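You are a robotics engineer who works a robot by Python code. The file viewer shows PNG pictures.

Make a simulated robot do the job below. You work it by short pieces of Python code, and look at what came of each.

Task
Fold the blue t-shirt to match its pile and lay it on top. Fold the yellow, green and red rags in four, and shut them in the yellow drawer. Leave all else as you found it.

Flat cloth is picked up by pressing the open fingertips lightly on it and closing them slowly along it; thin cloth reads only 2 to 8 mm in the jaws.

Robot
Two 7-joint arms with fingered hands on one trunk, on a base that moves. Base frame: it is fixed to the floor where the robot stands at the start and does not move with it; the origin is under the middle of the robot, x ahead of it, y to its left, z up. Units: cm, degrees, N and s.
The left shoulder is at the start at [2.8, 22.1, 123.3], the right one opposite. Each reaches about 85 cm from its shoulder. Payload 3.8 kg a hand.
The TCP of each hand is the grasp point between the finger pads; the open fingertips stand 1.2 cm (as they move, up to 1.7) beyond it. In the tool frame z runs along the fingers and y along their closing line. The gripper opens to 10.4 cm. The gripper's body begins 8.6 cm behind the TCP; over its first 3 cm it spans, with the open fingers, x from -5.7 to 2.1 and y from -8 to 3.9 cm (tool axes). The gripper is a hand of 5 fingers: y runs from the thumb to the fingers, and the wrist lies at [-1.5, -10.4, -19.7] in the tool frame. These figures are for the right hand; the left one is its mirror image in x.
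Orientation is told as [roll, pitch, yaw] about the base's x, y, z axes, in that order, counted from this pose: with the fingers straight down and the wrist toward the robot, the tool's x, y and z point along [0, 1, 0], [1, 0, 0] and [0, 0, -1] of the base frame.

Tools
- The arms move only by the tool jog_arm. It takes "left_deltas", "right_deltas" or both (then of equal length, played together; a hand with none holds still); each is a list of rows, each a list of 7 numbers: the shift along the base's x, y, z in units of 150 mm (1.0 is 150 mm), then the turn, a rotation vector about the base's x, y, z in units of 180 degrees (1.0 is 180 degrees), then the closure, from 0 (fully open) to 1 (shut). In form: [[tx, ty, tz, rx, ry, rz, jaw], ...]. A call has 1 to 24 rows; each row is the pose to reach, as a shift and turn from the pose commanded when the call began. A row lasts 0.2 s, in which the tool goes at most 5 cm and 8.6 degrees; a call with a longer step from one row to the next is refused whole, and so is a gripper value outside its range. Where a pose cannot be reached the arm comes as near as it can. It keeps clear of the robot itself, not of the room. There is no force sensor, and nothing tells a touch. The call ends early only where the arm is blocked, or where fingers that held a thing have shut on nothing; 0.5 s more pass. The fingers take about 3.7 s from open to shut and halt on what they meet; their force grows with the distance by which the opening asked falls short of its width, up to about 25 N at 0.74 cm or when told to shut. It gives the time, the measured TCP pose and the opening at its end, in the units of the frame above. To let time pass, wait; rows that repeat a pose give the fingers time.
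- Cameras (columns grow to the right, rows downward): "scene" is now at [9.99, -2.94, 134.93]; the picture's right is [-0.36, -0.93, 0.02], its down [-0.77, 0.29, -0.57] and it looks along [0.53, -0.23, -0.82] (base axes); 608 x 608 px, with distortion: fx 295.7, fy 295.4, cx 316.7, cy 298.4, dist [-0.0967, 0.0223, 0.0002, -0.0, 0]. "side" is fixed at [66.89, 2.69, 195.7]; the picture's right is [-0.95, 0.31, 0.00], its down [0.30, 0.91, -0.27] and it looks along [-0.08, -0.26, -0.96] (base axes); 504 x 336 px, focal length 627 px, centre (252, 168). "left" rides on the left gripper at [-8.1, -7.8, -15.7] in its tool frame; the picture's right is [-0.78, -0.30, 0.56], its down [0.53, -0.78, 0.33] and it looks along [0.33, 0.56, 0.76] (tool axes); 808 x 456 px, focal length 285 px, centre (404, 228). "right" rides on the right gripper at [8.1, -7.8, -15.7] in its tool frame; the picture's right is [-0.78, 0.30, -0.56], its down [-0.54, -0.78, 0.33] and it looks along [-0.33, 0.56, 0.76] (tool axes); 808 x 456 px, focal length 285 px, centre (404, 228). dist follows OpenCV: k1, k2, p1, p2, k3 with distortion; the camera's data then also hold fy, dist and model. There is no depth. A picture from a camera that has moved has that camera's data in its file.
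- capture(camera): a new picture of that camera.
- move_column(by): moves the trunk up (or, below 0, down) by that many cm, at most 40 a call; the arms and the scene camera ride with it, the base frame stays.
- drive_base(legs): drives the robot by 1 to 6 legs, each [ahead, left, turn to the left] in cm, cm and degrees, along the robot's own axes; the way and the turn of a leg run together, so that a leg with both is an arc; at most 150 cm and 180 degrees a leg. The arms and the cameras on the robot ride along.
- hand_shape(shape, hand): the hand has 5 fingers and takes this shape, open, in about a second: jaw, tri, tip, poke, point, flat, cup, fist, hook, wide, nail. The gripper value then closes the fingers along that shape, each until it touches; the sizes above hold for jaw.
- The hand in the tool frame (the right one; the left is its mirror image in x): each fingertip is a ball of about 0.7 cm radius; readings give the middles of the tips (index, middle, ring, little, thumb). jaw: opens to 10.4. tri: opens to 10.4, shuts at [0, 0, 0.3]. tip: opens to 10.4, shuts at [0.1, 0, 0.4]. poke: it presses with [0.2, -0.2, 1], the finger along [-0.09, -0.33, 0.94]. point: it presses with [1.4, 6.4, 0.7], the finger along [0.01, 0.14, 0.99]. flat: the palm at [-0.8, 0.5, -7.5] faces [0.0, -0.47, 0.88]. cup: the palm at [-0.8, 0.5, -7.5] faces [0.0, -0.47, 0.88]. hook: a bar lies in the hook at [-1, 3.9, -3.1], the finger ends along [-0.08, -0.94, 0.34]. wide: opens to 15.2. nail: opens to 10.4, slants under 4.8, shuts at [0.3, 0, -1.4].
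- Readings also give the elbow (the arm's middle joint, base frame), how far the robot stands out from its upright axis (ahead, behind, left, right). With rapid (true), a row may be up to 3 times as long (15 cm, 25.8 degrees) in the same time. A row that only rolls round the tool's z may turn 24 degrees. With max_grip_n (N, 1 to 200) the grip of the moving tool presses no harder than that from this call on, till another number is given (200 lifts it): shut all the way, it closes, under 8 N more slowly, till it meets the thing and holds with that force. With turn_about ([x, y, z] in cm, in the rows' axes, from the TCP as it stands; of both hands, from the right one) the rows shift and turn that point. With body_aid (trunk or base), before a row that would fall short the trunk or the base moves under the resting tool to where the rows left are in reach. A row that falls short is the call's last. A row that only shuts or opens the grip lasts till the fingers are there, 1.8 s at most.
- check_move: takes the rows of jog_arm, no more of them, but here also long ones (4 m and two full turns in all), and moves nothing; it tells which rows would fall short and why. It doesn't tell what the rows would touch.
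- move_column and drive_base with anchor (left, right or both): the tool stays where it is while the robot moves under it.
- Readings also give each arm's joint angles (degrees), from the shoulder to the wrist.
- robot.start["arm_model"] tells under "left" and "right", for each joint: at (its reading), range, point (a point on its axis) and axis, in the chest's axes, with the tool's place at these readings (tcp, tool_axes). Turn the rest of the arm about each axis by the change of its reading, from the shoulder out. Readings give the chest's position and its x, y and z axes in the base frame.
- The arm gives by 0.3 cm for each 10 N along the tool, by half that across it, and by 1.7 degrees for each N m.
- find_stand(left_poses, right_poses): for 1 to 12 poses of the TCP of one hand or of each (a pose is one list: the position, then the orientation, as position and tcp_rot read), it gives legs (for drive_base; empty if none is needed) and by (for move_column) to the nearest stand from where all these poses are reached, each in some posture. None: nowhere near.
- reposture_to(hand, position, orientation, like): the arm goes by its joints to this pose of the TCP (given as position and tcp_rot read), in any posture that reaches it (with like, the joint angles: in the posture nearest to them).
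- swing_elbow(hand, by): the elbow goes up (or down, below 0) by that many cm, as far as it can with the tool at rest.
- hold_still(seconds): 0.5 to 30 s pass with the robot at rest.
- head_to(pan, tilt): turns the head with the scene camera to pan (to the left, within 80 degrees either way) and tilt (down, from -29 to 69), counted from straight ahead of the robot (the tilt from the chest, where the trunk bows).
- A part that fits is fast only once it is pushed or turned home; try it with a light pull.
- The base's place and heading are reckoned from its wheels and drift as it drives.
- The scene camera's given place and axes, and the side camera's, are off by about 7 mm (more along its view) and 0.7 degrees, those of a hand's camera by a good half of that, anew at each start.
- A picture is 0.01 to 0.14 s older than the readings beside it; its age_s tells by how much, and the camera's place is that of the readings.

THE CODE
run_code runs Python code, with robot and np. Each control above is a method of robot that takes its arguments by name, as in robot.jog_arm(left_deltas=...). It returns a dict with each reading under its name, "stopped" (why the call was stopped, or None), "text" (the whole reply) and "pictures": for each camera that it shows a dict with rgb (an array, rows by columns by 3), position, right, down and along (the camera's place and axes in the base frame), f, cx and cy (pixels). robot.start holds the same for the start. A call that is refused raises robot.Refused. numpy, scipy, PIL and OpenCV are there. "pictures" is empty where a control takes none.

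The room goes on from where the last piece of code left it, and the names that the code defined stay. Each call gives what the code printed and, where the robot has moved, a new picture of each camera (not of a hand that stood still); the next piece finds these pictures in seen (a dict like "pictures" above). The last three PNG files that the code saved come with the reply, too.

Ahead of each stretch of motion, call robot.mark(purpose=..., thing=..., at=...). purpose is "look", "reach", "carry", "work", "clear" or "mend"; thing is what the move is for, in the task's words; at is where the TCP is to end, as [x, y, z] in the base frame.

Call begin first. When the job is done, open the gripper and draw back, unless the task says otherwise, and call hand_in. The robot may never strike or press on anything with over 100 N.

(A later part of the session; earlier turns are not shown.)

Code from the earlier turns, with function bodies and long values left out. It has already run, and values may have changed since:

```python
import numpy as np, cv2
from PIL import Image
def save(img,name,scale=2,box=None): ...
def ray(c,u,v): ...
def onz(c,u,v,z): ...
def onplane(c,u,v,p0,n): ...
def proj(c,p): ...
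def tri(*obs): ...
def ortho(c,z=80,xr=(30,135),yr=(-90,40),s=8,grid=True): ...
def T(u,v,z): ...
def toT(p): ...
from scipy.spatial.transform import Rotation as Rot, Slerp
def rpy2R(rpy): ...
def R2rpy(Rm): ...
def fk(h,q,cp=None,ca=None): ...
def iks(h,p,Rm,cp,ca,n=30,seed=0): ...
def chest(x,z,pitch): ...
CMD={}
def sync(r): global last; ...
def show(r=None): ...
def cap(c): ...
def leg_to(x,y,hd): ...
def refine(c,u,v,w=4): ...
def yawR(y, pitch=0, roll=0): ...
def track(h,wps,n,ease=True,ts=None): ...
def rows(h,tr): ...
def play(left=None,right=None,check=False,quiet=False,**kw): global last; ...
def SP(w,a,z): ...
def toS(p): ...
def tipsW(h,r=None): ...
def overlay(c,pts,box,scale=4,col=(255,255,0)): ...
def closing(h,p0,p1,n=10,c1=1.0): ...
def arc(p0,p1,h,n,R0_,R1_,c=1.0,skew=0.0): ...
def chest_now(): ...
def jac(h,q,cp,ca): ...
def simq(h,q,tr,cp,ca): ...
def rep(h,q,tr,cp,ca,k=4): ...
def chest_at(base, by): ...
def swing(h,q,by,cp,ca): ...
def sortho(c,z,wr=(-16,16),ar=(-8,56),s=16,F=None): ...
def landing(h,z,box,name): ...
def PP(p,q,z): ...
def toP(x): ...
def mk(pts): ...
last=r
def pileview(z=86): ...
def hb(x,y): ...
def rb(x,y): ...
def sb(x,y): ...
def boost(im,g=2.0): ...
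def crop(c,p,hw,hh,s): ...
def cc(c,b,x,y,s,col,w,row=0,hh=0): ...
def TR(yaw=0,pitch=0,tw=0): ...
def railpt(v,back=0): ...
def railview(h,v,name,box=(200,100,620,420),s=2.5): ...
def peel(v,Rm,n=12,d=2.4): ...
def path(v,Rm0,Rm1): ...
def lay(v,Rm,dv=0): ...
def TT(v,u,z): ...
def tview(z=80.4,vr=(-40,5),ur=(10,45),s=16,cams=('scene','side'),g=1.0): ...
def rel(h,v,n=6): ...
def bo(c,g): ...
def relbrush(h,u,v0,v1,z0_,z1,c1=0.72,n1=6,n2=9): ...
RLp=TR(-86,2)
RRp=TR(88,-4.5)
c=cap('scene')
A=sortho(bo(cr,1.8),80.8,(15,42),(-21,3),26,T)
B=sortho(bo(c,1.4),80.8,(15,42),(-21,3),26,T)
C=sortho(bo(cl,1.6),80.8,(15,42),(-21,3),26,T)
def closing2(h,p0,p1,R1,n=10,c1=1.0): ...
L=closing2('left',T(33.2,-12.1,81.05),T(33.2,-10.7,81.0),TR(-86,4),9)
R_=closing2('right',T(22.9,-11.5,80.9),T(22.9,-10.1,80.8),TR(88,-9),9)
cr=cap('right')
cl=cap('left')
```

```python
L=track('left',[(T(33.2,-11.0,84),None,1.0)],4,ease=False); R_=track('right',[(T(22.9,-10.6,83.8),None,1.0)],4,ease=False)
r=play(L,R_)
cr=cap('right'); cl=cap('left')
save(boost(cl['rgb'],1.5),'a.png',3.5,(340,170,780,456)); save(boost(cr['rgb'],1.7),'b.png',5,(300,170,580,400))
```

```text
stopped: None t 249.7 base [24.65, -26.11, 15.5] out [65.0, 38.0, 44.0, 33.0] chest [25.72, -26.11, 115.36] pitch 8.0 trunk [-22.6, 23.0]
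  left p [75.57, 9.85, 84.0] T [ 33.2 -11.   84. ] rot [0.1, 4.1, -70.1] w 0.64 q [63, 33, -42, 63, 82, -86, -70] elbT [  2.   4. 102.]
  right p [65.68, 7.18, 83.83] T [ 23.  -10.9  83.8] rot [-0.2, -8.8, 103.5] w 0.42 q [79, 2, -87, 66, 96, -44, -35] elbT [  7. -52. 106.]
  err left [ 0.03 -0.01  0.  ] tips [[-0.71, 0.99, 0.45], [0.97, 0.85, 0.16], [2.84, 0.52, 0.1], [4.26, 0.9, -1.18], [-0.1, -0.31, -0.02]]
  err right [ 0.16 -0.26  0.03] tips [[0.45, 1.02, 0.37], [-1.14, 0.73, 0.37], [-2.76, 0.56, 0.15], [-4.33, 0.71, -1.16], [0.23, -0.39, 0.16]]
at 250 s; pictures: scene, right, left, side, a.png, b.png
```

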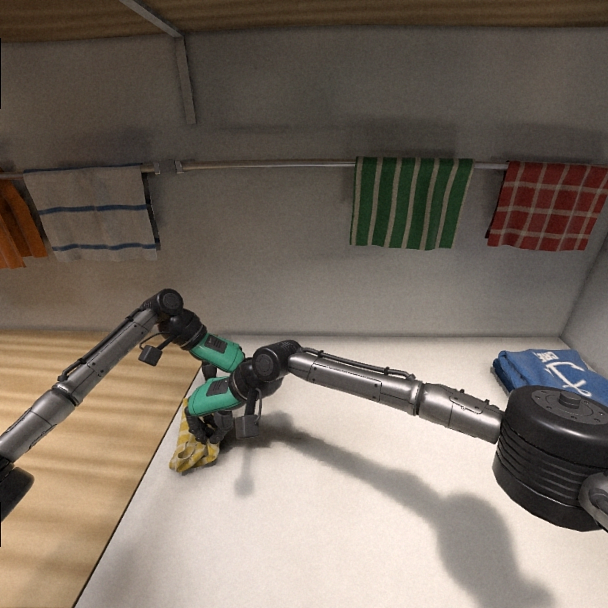

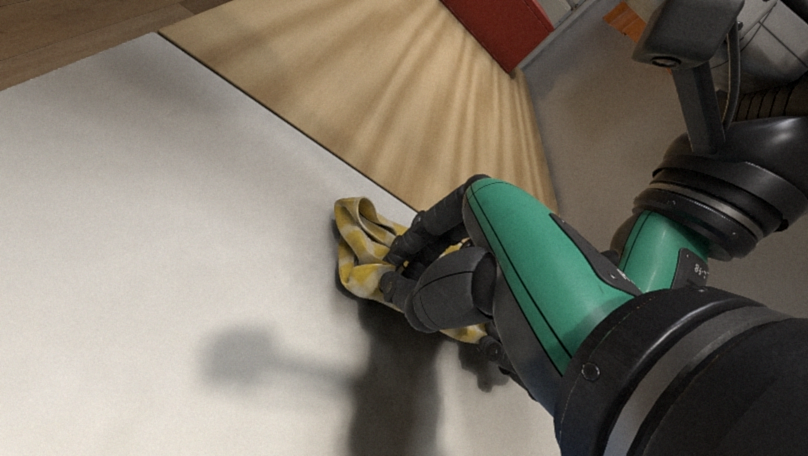

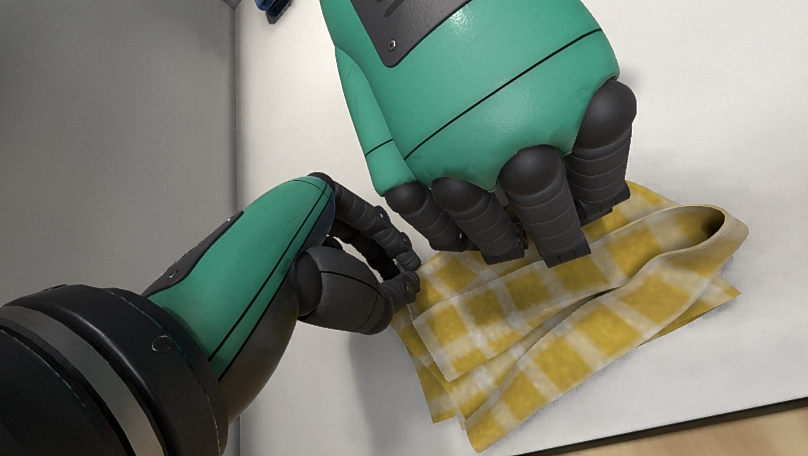

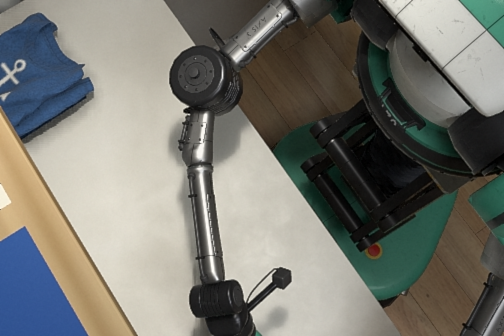

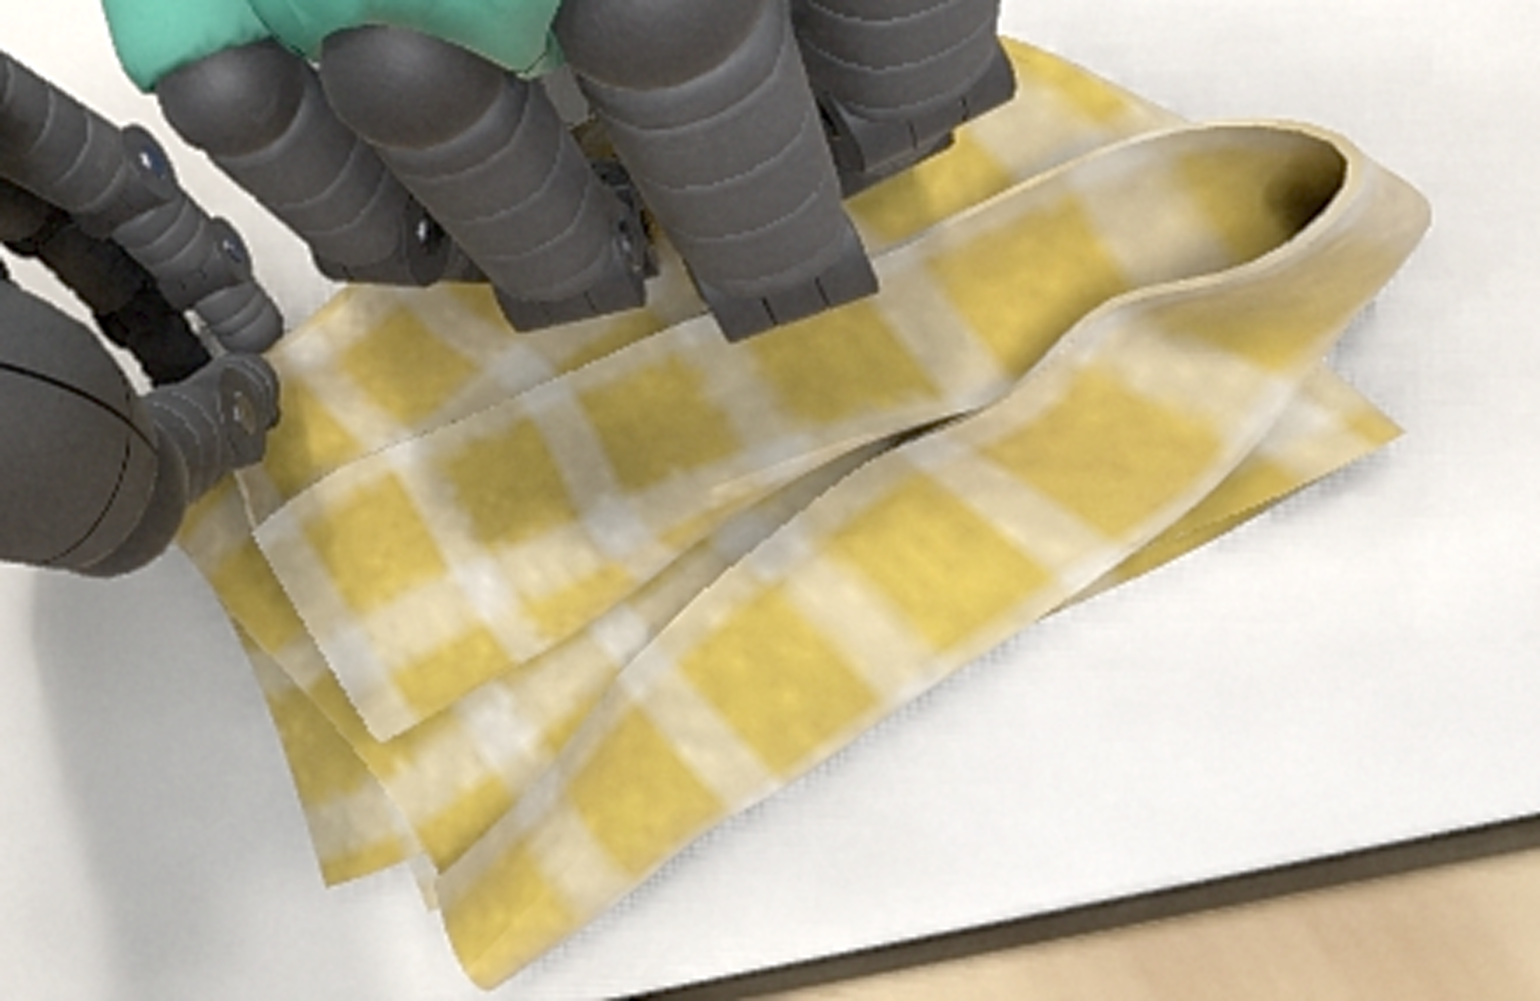

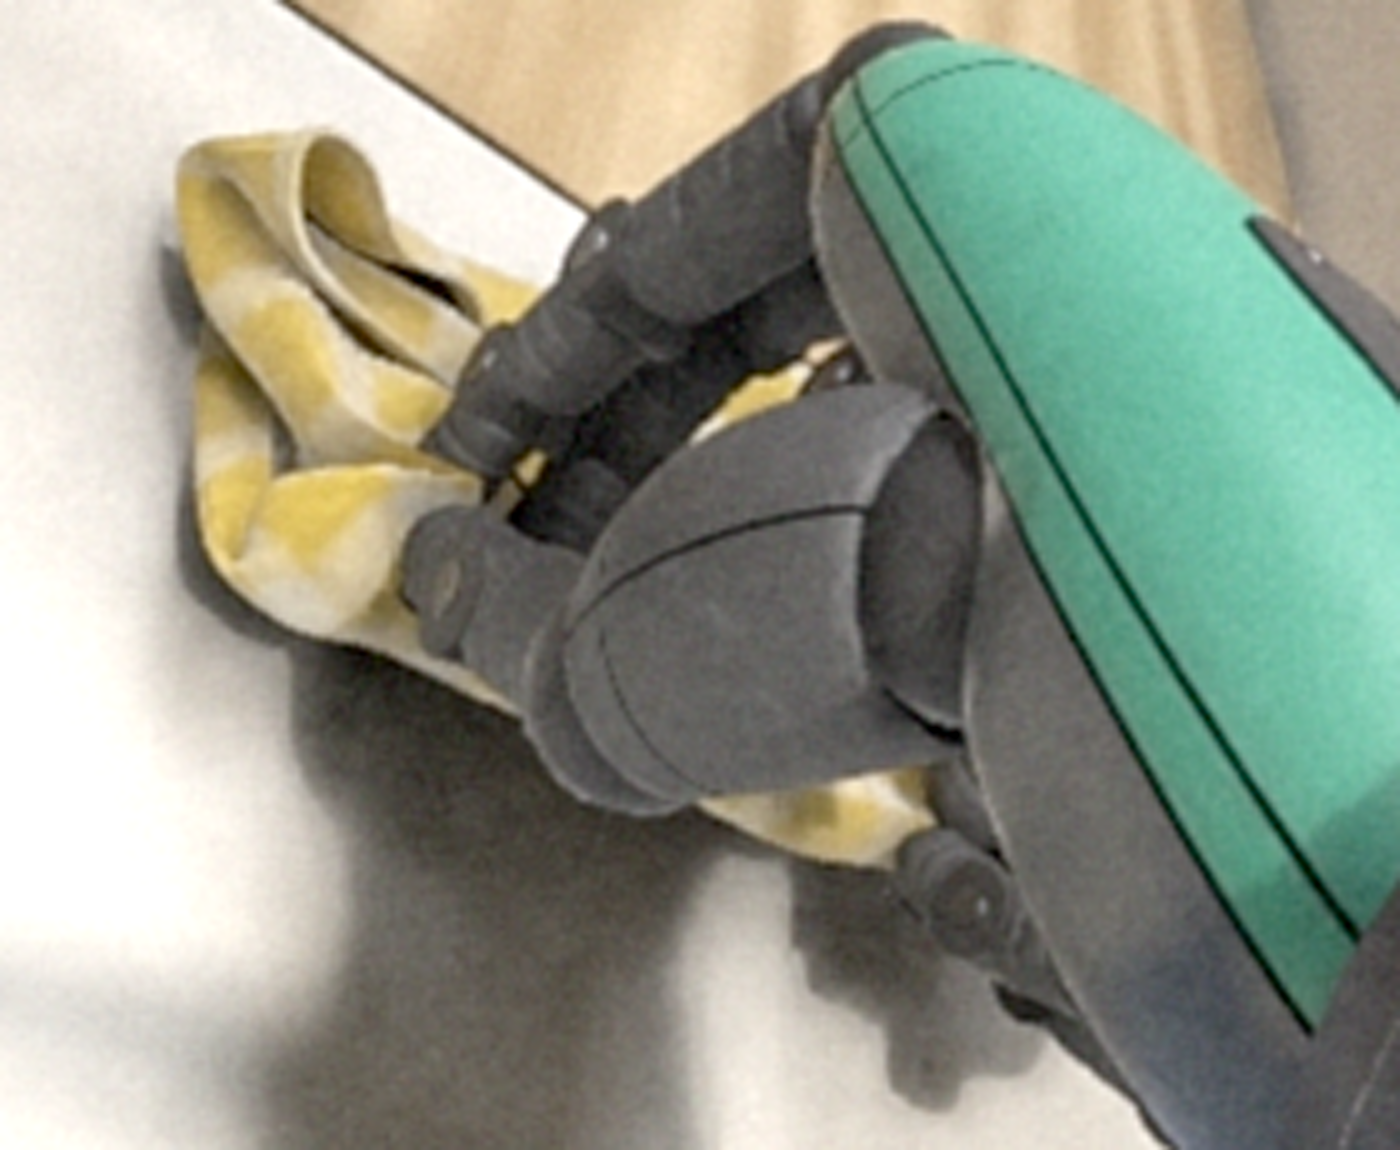

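```python
robot.mark(purpose='mend',thing='yellow rag',at=list(T(33.2,-15,96)))
L=track('left',[(T(33.2,-11.3,90),None,1.0),(T(33.2,-15,96.5),TR(-86,0),1.0)],10); R_=track('right',[(T(22.9,-11.1,89.8),None,1.0),(T(22.8,-14.8,96.3),TR(88,0),1.0)],10)
play(L,R_,check=True)
r=play(L,R_)
cr=cap('right'); cl=cap('left'); c=cap('scene')
save(boost(cl['rgb'],1.5),'a.png',3.5,(340,170,780,456)); save(boost(cr['rgb'],1.7),'b.png',5,(280,170,560,400)); save(boost(c['rgb'],1.3),'c.png',6,(140,290,340,490))
```

```text
every row is in reach
left fingertips at the last pose, as now bent (base frame): [[76.3, 4.8, 96.1], [77.9, 5.6, 96.3], [79.5, 6.5, 96.4], [81.0, 6.7, 97.7], [76.5, 6.3, 96.5]]
right fingertips at the last pose, as now bent (base frame): [[65.8, 3.9, 95.8], [67.6, 4.0, 96.0], [69.3, 4.2, 96.3], [70.7, 4.7, 97.6], [66.5, 2.7, 96.2]]
stopped: None t 252.5 base [24.65, -26.11, 15.5] out [65.0, 38.0, 44.0, 33.0] chest [25.7, -26.1, 115.45] pitch 8.0 trunk [-22.6, 23.0]
  left p [76.59, 5.96, 96.48] T [ 33.1 -15.   96.5] rot [0.1, -0.1, -70.1] w 0.64 q [72, 32, -39, 68, 87, -94, -58] elbT [  4.   4. 106.]
  right p [66.68, 3.18, 96.31] T [ 22.9 -15.   96.3] rot [0.0, 0.0, 103.6] w 0.28 q [95, 6, -84, 74, 99, -60, -24] elbT [  9. -55. 114.]
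  err left [-0.04 -0.05 -0.02] tips [[-0.71, 0.99, 0.45], [0.97, 0.85, 0.16], [2.84, 0.52, 0.1], [4.26, 0.9, -1.18], [-0.1, -0.31, -0.02]]
  err right [ 0.11 -0.19  0.01] tips [[0.61, 1.01, 0.56], [-1.06, 0.57, 0.3], [-2.86, 0.23, 0.07], [-4.35, 0.54, -1.23], [0.23, -0.39, 0.16]]
at 253 s; pictures: scene, right, left, side, a.png, b.png, c.png
```

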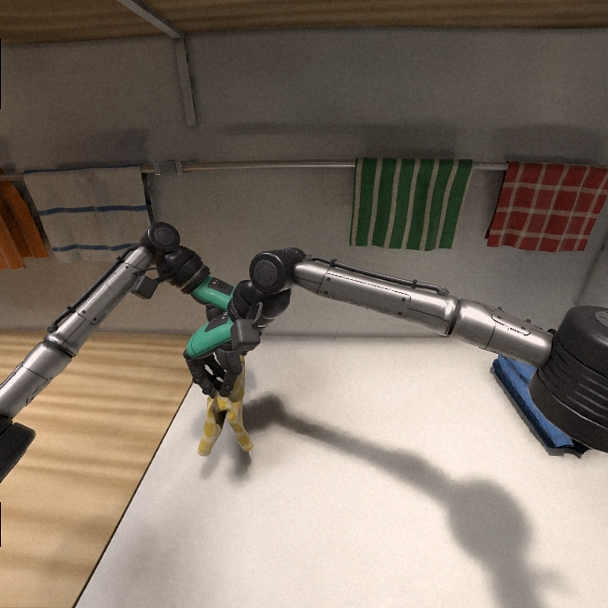

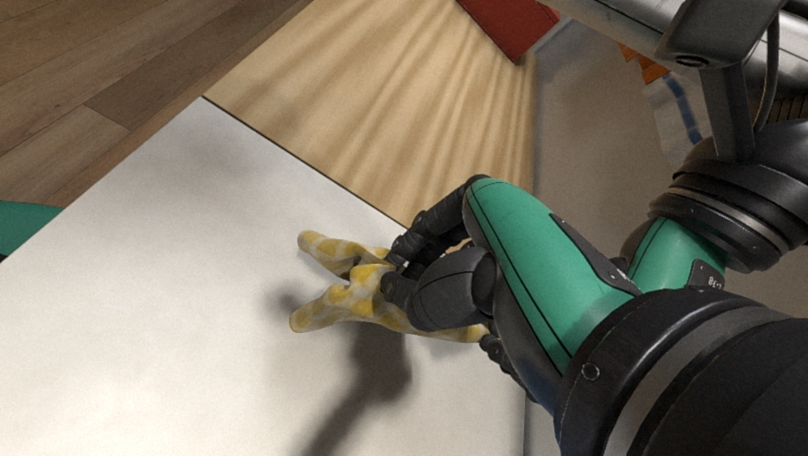

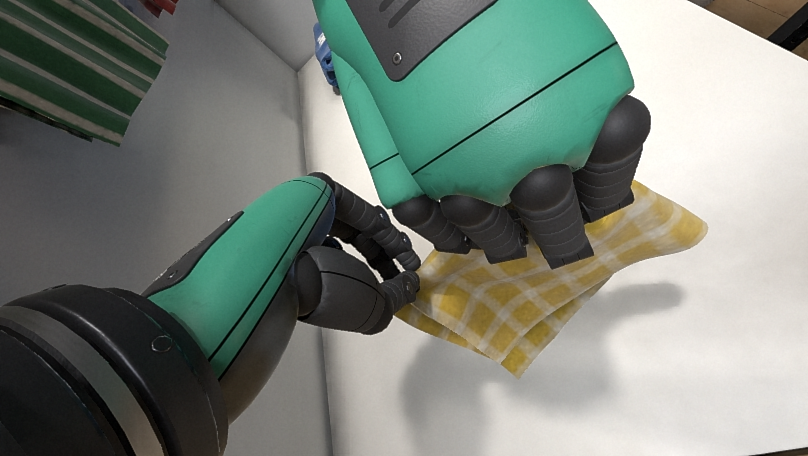

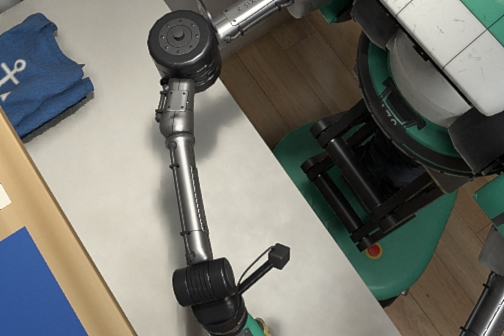

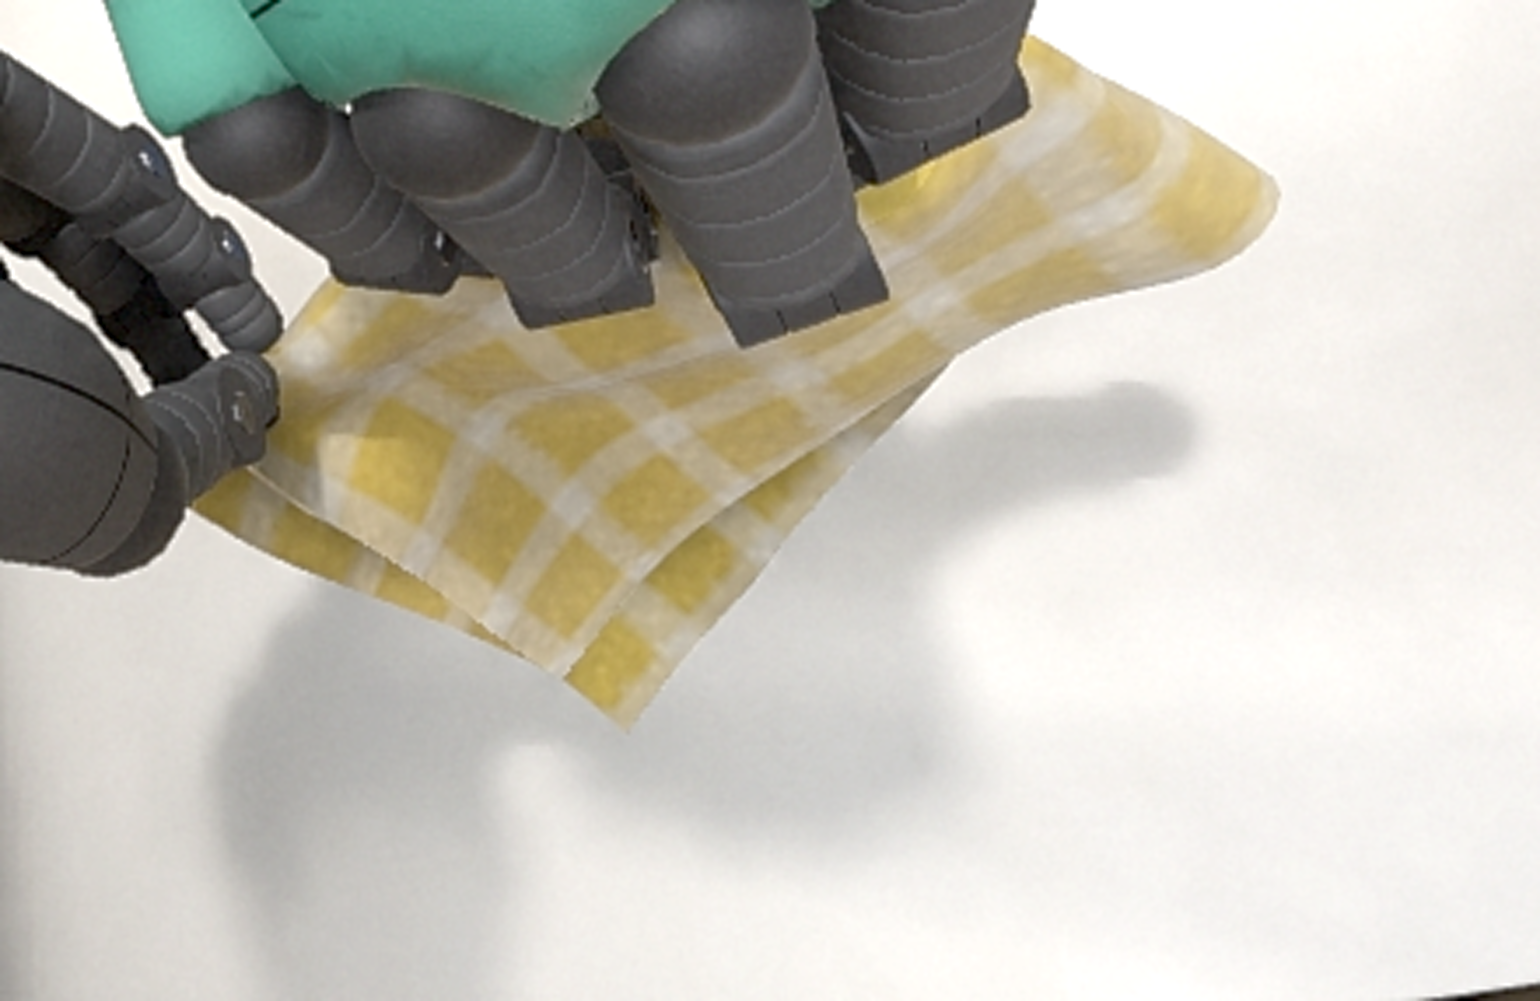

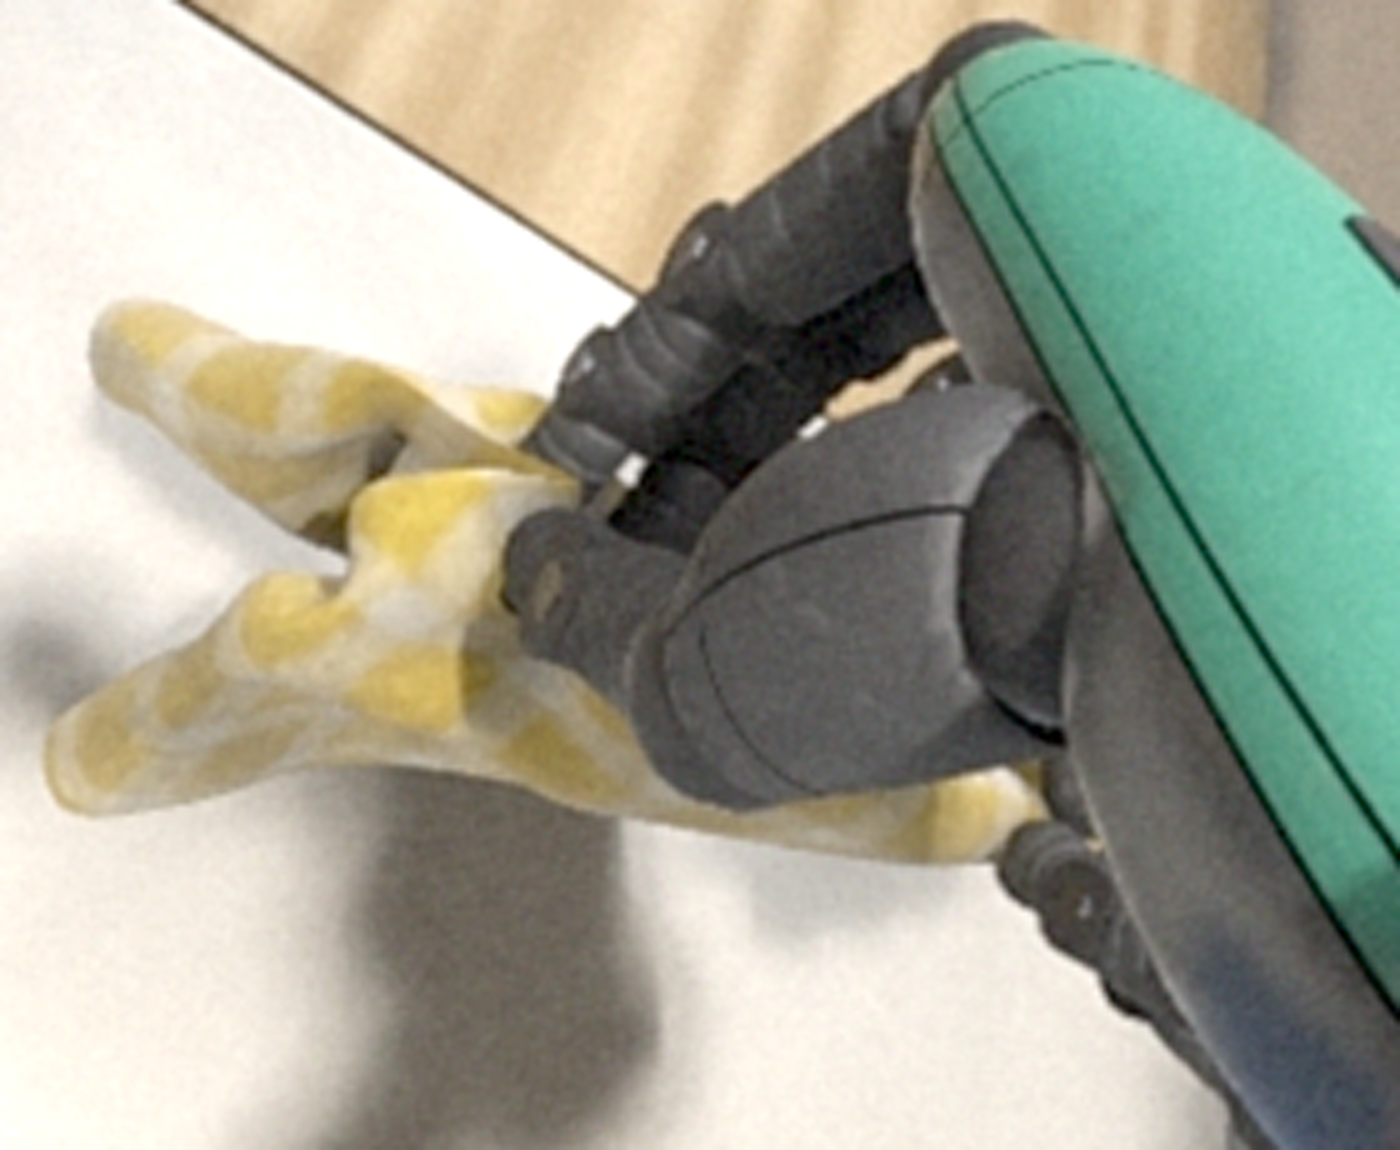

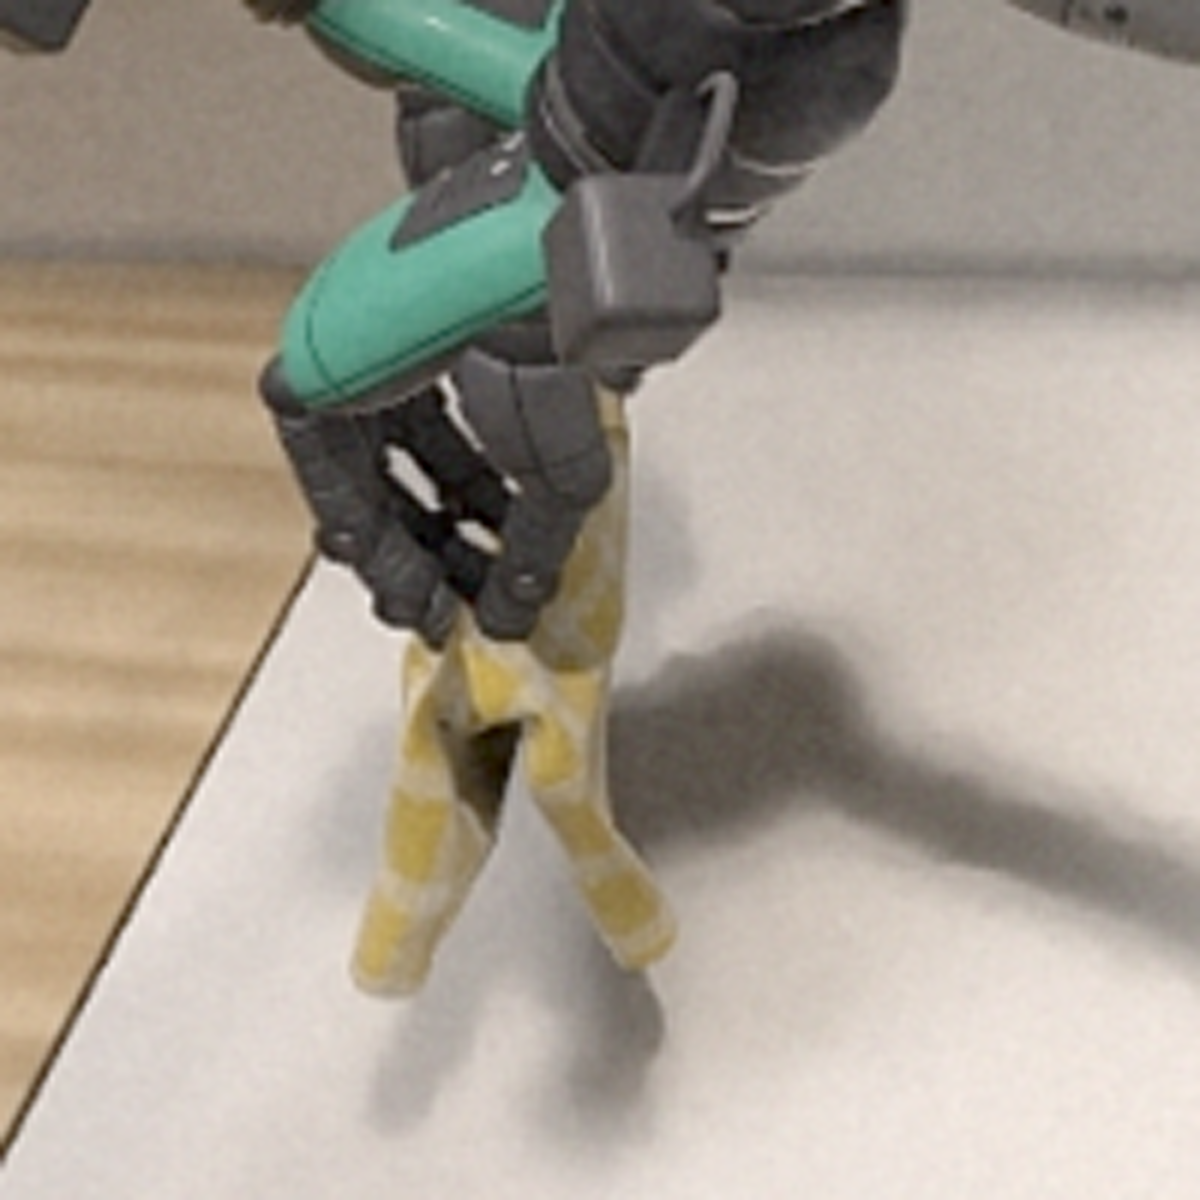

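```python
for nm,obs in [('Rnear',[(c,249.2,449.2),(cr,292+5,325)]),('Lnear',[(c,205,455),(cr,301+5,237),(cl,704,227)])]:
    p=tri(*obs); print(nm,p,toT(p[0]).round(1))
for zz in (82,83,84,85):
    print(zz,'inner far corner',toT(onz(cl,340+628/3.5,170+728/3.5,zz)).round(1),'outer',toT(onz(cl,340+565/3.5,170+675/3.5,zz)).round(1))
RL1=TR(-86,32); RR1=TR(88,-32)
def sw(u,dz=0,dv=0): return [(T(u,-17.5+dv,96.2+dz),None,1.0),(T(u,-22+dv,93.2+dz),None,1.0),(T(u,-28+dv,88+dz),None,1.0),(T(u,-34+dv,82.9+dz),None,1.0)]
cp,ca=chest_now()
wl=sw(33.1); wr=sw(22.8,-0.2,0.2)
wl=[(wl[0][0],TR(-86,18),1.),(wl[1][0],RL1,1.)]+wl[2:]; wr=[(wr[0][0],TR(88,-18),1.),(wr[1][0],RR1,1.)]+wr[2:]
L=track('left',wl,14); R_=track('right',wr,14)
rep('left',last['left_joint angles'],L,cp,ca,4); rep('right',last['right_joint angles'],R_,cp,ca,4)
play(L,R_,check=True)
```

```text
Rnear (array([65.28, -0.56, 84.45]), [0.15, 0.15]) [ 20.5 -18.2  84.4]
Lnear (array([60.  ,  3.72, 88.9 ]), [0.47, 0.57, 0.18]) [ 16.6 -12.7  88.9]
82 inner far corner [32.3 -8.1 82. ] outer [33.4 -9.7 82. ]
83 inner far corner [32.1 -8.1 83. ] outer [33.1 -9.6 83. ]
84 inner far corner [31.8 -8.1 84. ] outer [32.8 -9.5 84. ]
85 inner far corner [31.5 -8.  85. ] outer [32.5 -9.5 85. ]
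   left 0 [73, 31, -41, 68, 86, -95, -58] elbT [  4.   3. 106.] wrT [ 34.  -5. 117.] res 0.0
   left 4 [80, 24, -51, 67, 75, -100, -51] elbT [  6.  -0. 108.] wrT [ 34. -14. 118.] res 0.0
   left 8 [82, 9, -62, 55, 65, -97, -46] elbT [  8.  -8. 108.] wrT [ 35. -27. 113.] res 0.0
   left 12 [81, -7, -65, 34, 62, -87, -48] elbT [  7. -16. 108.] wrT [ 35. -34. 106.] res 0.0
   left 13 [81, -11, -65, 28, 62, -85, -50] elbT [  7. -18. 108.] wrT [ 35. -35. 105.] res 0.0
   right 0 [93, 8, -83, 76, 99, -58, -24] elbT [  9. -55. 113.] wrT [ 24. -26. 116.] res 0.0
   right 4 [82, 21, -77, 87, 103, -47, -34] elbT [  7. -62. 108.] wrT [ 24. -34. 111.] res 0.0
   right 8 [63, 34, -66, 92, 116, -44, -61] elbT [  1. -68. 101.] wrT [ 24. -45. 101.] res 0.0
   right 12 [53, 40, -61, 88, 123, -49, -77] elbT [ -3. -71.  99.] wrT [ 24. -52.  95.] res 0.0
   right 13 [52, 41, -61, 87, 124, -50, -80] elbT [ -3. -71.  99.] wrT [ 24. -53.  94.] res 0.0
every row is in reach
left fingertips at the last pose, as now bent (base frame): [[81.3, -13.1, 82.0], [82.9, -12.5, 82.3], [84.5, -11.7, 82.5], [86.2, -12.1, 83.5], [81.6, -12.1, 83.0]]
right fingertips at the last pose, as now bent (base frame): [[71.0, -14.2, 82.9], [72.7, -14.3, 82.8], [74.5, -14.3, 82.8], [76.0, -14.4, 84.0], [71.7, -15.5, 82.4]]
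at 254 s; pictures: scene, side
```

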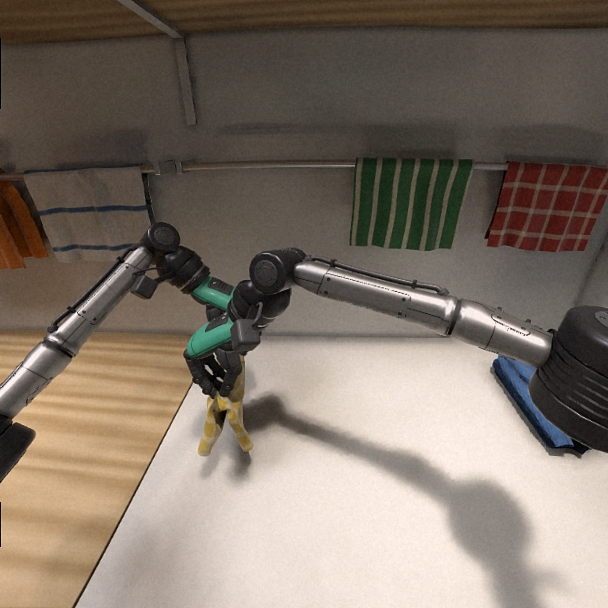

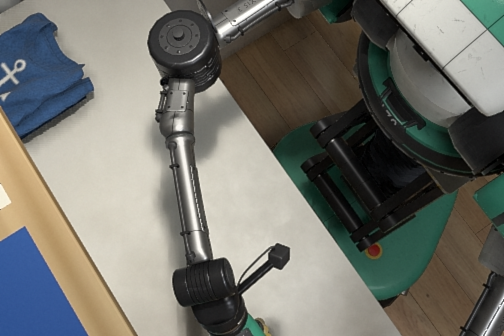

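```python
RL1=TR(-86,30); RR1=TR(88,-30)
robot.mark(purpose='carry',thing='yellow rag',at=list(T(29.8,-17,95.3)))
L=track('left',[(T(29.8,-17,95.5),RL1,1.0)],7); R_=track('right',[(T(19.5,-16.8,95.3),RR1,1.0)],7)
play(L,R_,check=True)
r=play(L,R_)
cr=cap('right'); cl=cap('left'); c=cap('scene')
save(boost(c['rgb'],1.3),'c.png',6,(140,310,340,510))
```

```text
every row is in reach
left fingertips at the last pose, as now bent (base frame): [[73.5, 2.3, 94.6], [75.1, 2.9, 94.9], [76.7, 3.7, 95.1], [78.4, 3.4, 96.1], [73.8, 3.4, 95.6]]
right fingertips at the last pose, as now bent (base frame): [[63.2, 1.3, 95.4], [64.9, 1.2, 95.4], [66.7, 1.2, 95.4], [68.2, 1.1, 96.6], [63.9, 0.0, 95.1]]
stopped: None t 255.8 base [24.65, -26.11, 15.5] out [62.0, 38.0, 41.0, 40.0] chest [25.73, -26.1, 115.34] pitch 8.0 trunk [-22.6, 23.0]
  left p [73.9, 3.14, 95.5] T [ 29.8 -17.   95.5] rot [0.1, 29.8, -70.0] w 0.64 q [79, 26, -55, 76, 71, -105, -44] elbT [  6.   1. 108.]
  right p [64.09, 0.33, 95.33] T [ 19.6 -17.   95.3] rot [0.0, -30.0, 103.7] w 0.26 q [74, 26, -74, 97, 104, -37, -38] elbT [  5. -65. 104.]
  err left [-0.   -0.02  0.  ] tips [[-0.71, 0.99, 0.45], [1.06, 0.72, 0.16], [2.84, 0.52, 0.1], [4.26, 0.9, -1.18], [-0.1, -0.31, -0.02]]
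  err right [ 0.15 -0.21  0.03] tips [[0.58, 1.07, 0.44], [-1.06, 0.57, 0.3], [-2.86, 0.23, 0.07], [-4.35, 0.54, -1.23], [0.23, -0.39, 0.16]]
at 256 s; pictures: scene, right, left, side, c.png
```

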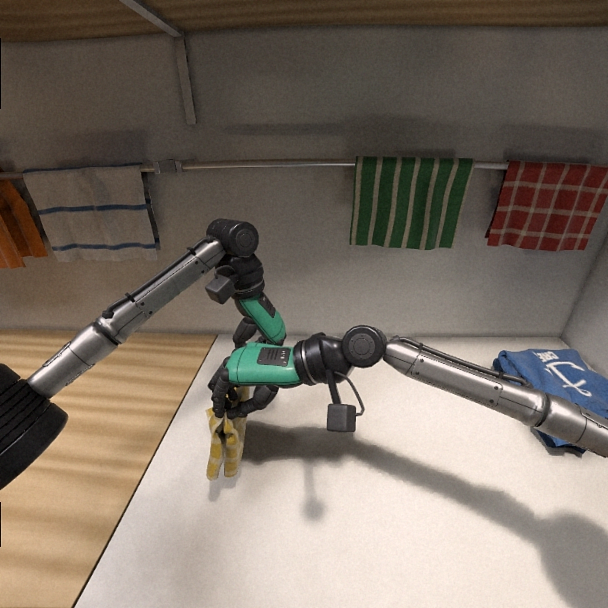

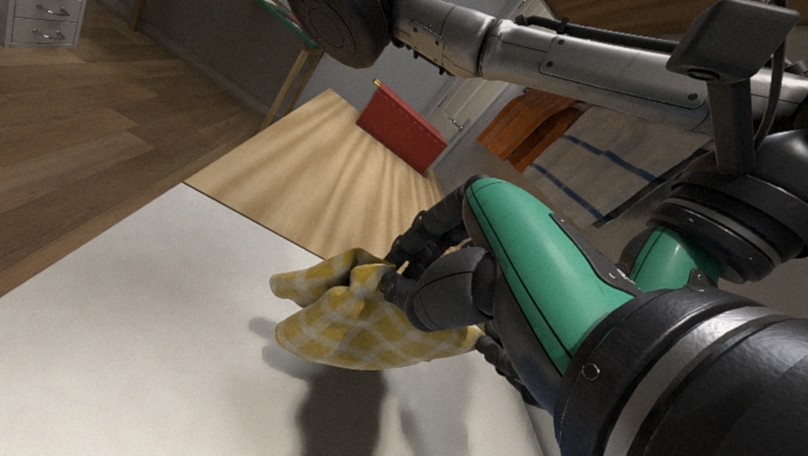

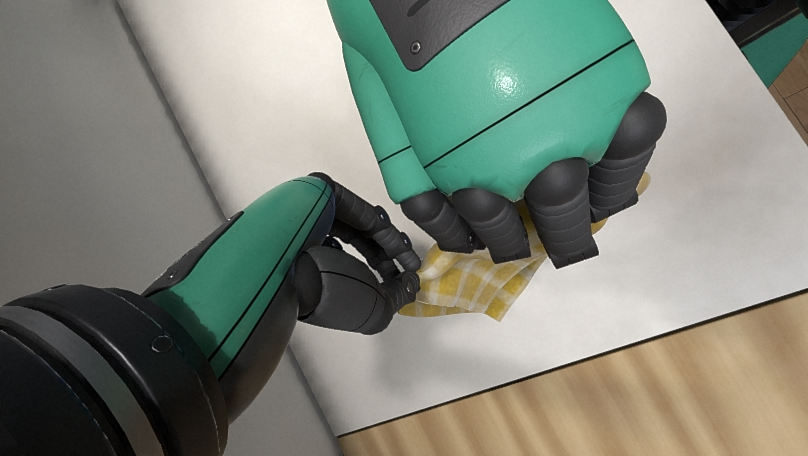

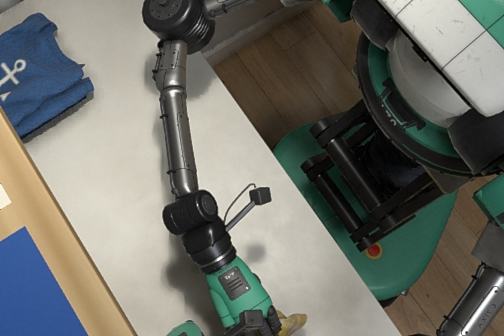

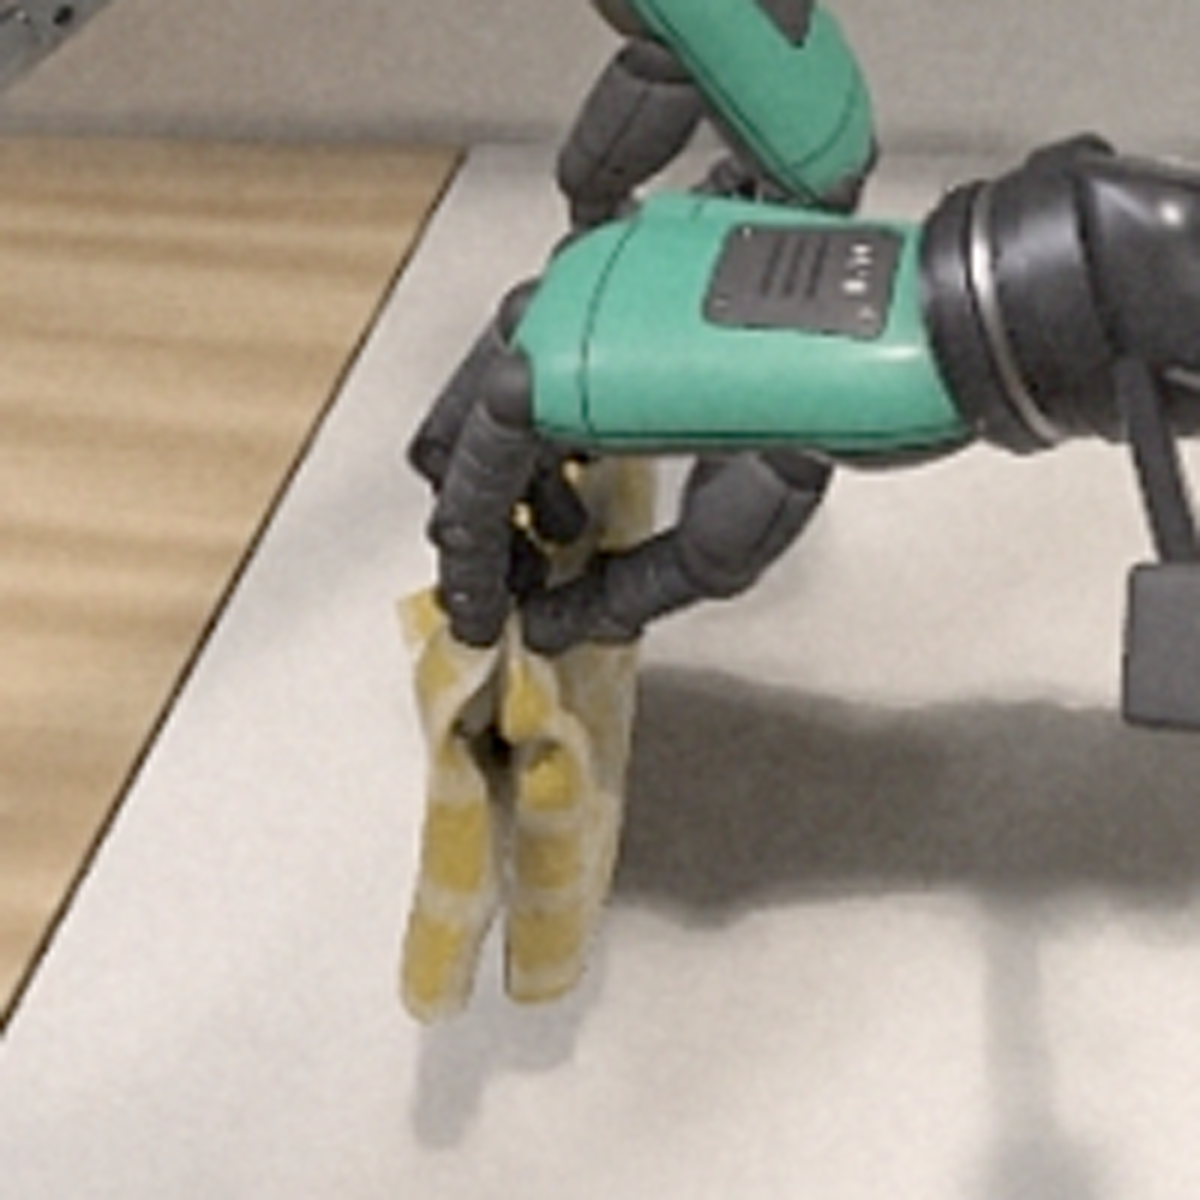

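```python
robot.mark(purpose='carry',thing='yellow rag',at=list(T(29.8,-31.5,82.7)))
def sw(u,dz=0,dv=0): return [(T(u,-19.8+dv,92.6+dz),None,1.0),(T(u,-25.8+dv,87.2+dz),None,1.0),(T(u,-31.5+dv,82.7+dz),None,1.0)]
L=track('left',sw(29.8),13); R_=track('right',sw(19.4,-0.2,0.2),13)
play(L,R_,check=True)
r=play(L,R_)
cr=cap('right'); cl=cap('left'); c=cap('scene')
save(boost(c['rgb'],1.3),'c.png',6,(190,350,390,530))
Image.fromarray(tview(vr=(-45,-5),ur=(8,40),s=20,cams=('scene','side'),g=1.2)).save('a.png')
```

```text
every row is in reach
left fingertips at the last pose, as now bent (base frame): [[77.5, -11.7, 81.8], [79.0, -10.9, 82.2], [80.6, -10.2, 82.3], [82.4, -10.6, 83.3], [77.7, -10.6, 82.8]]
right fingertips at the last pose, as now bent (base frame): [[67.0, -12.7, 82.6], [68.8, -12.8, 82.6], [70.5, -12.8, 82.6], [72.1, -12.8, 83.8], [67.7, -14.0, 82.3]]
stopped: None t 259.5 base [24.65, -26.11, 15.5] out [62.0, 38.0, 31.0, 48.0] chest [25.72, -26.13, 115.37] pitch 8.0 trunk [-22.6, 23.0]
  left p [77.84, -10.79, 82.67] T [ 29.8 -31.5  82.7] rot [0.1, 29.9, -70.0] w 0.64 q [74, 5, -65, 58, 62, -89, -40] elbT [  7. -10. 104.]
  right p [67.9, -13.67, 82.47] T [ 19.4 -31.6  82.5] rot [0.1, -29.9, 103.7] w 0.26 q [53, 44, -66, 96, 120, -43, -73] elbT [ -4. -73.  99.]
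  err left [-0.01  0.01 -0.03] tips [[-0.71, 0.99, 0.45], [1.06, 0.72, 0.16], [2.84, 0.52, 0.1], [4.26, 0.9, -1.18], [-0.1, -0.31, -0.02]]
  err right [ 0.11 -0.23 -0.03] tips [[0.58, 1.07, 0.44], [-1.06, 0.57, 0.3], [-2.86, 0.23, 0.07], [-4.35, 0.54, -1.23], [0.23, -0.39, 0.16]]
at 260 s; pictures: scene, right, left, side, c.png, a.png
```

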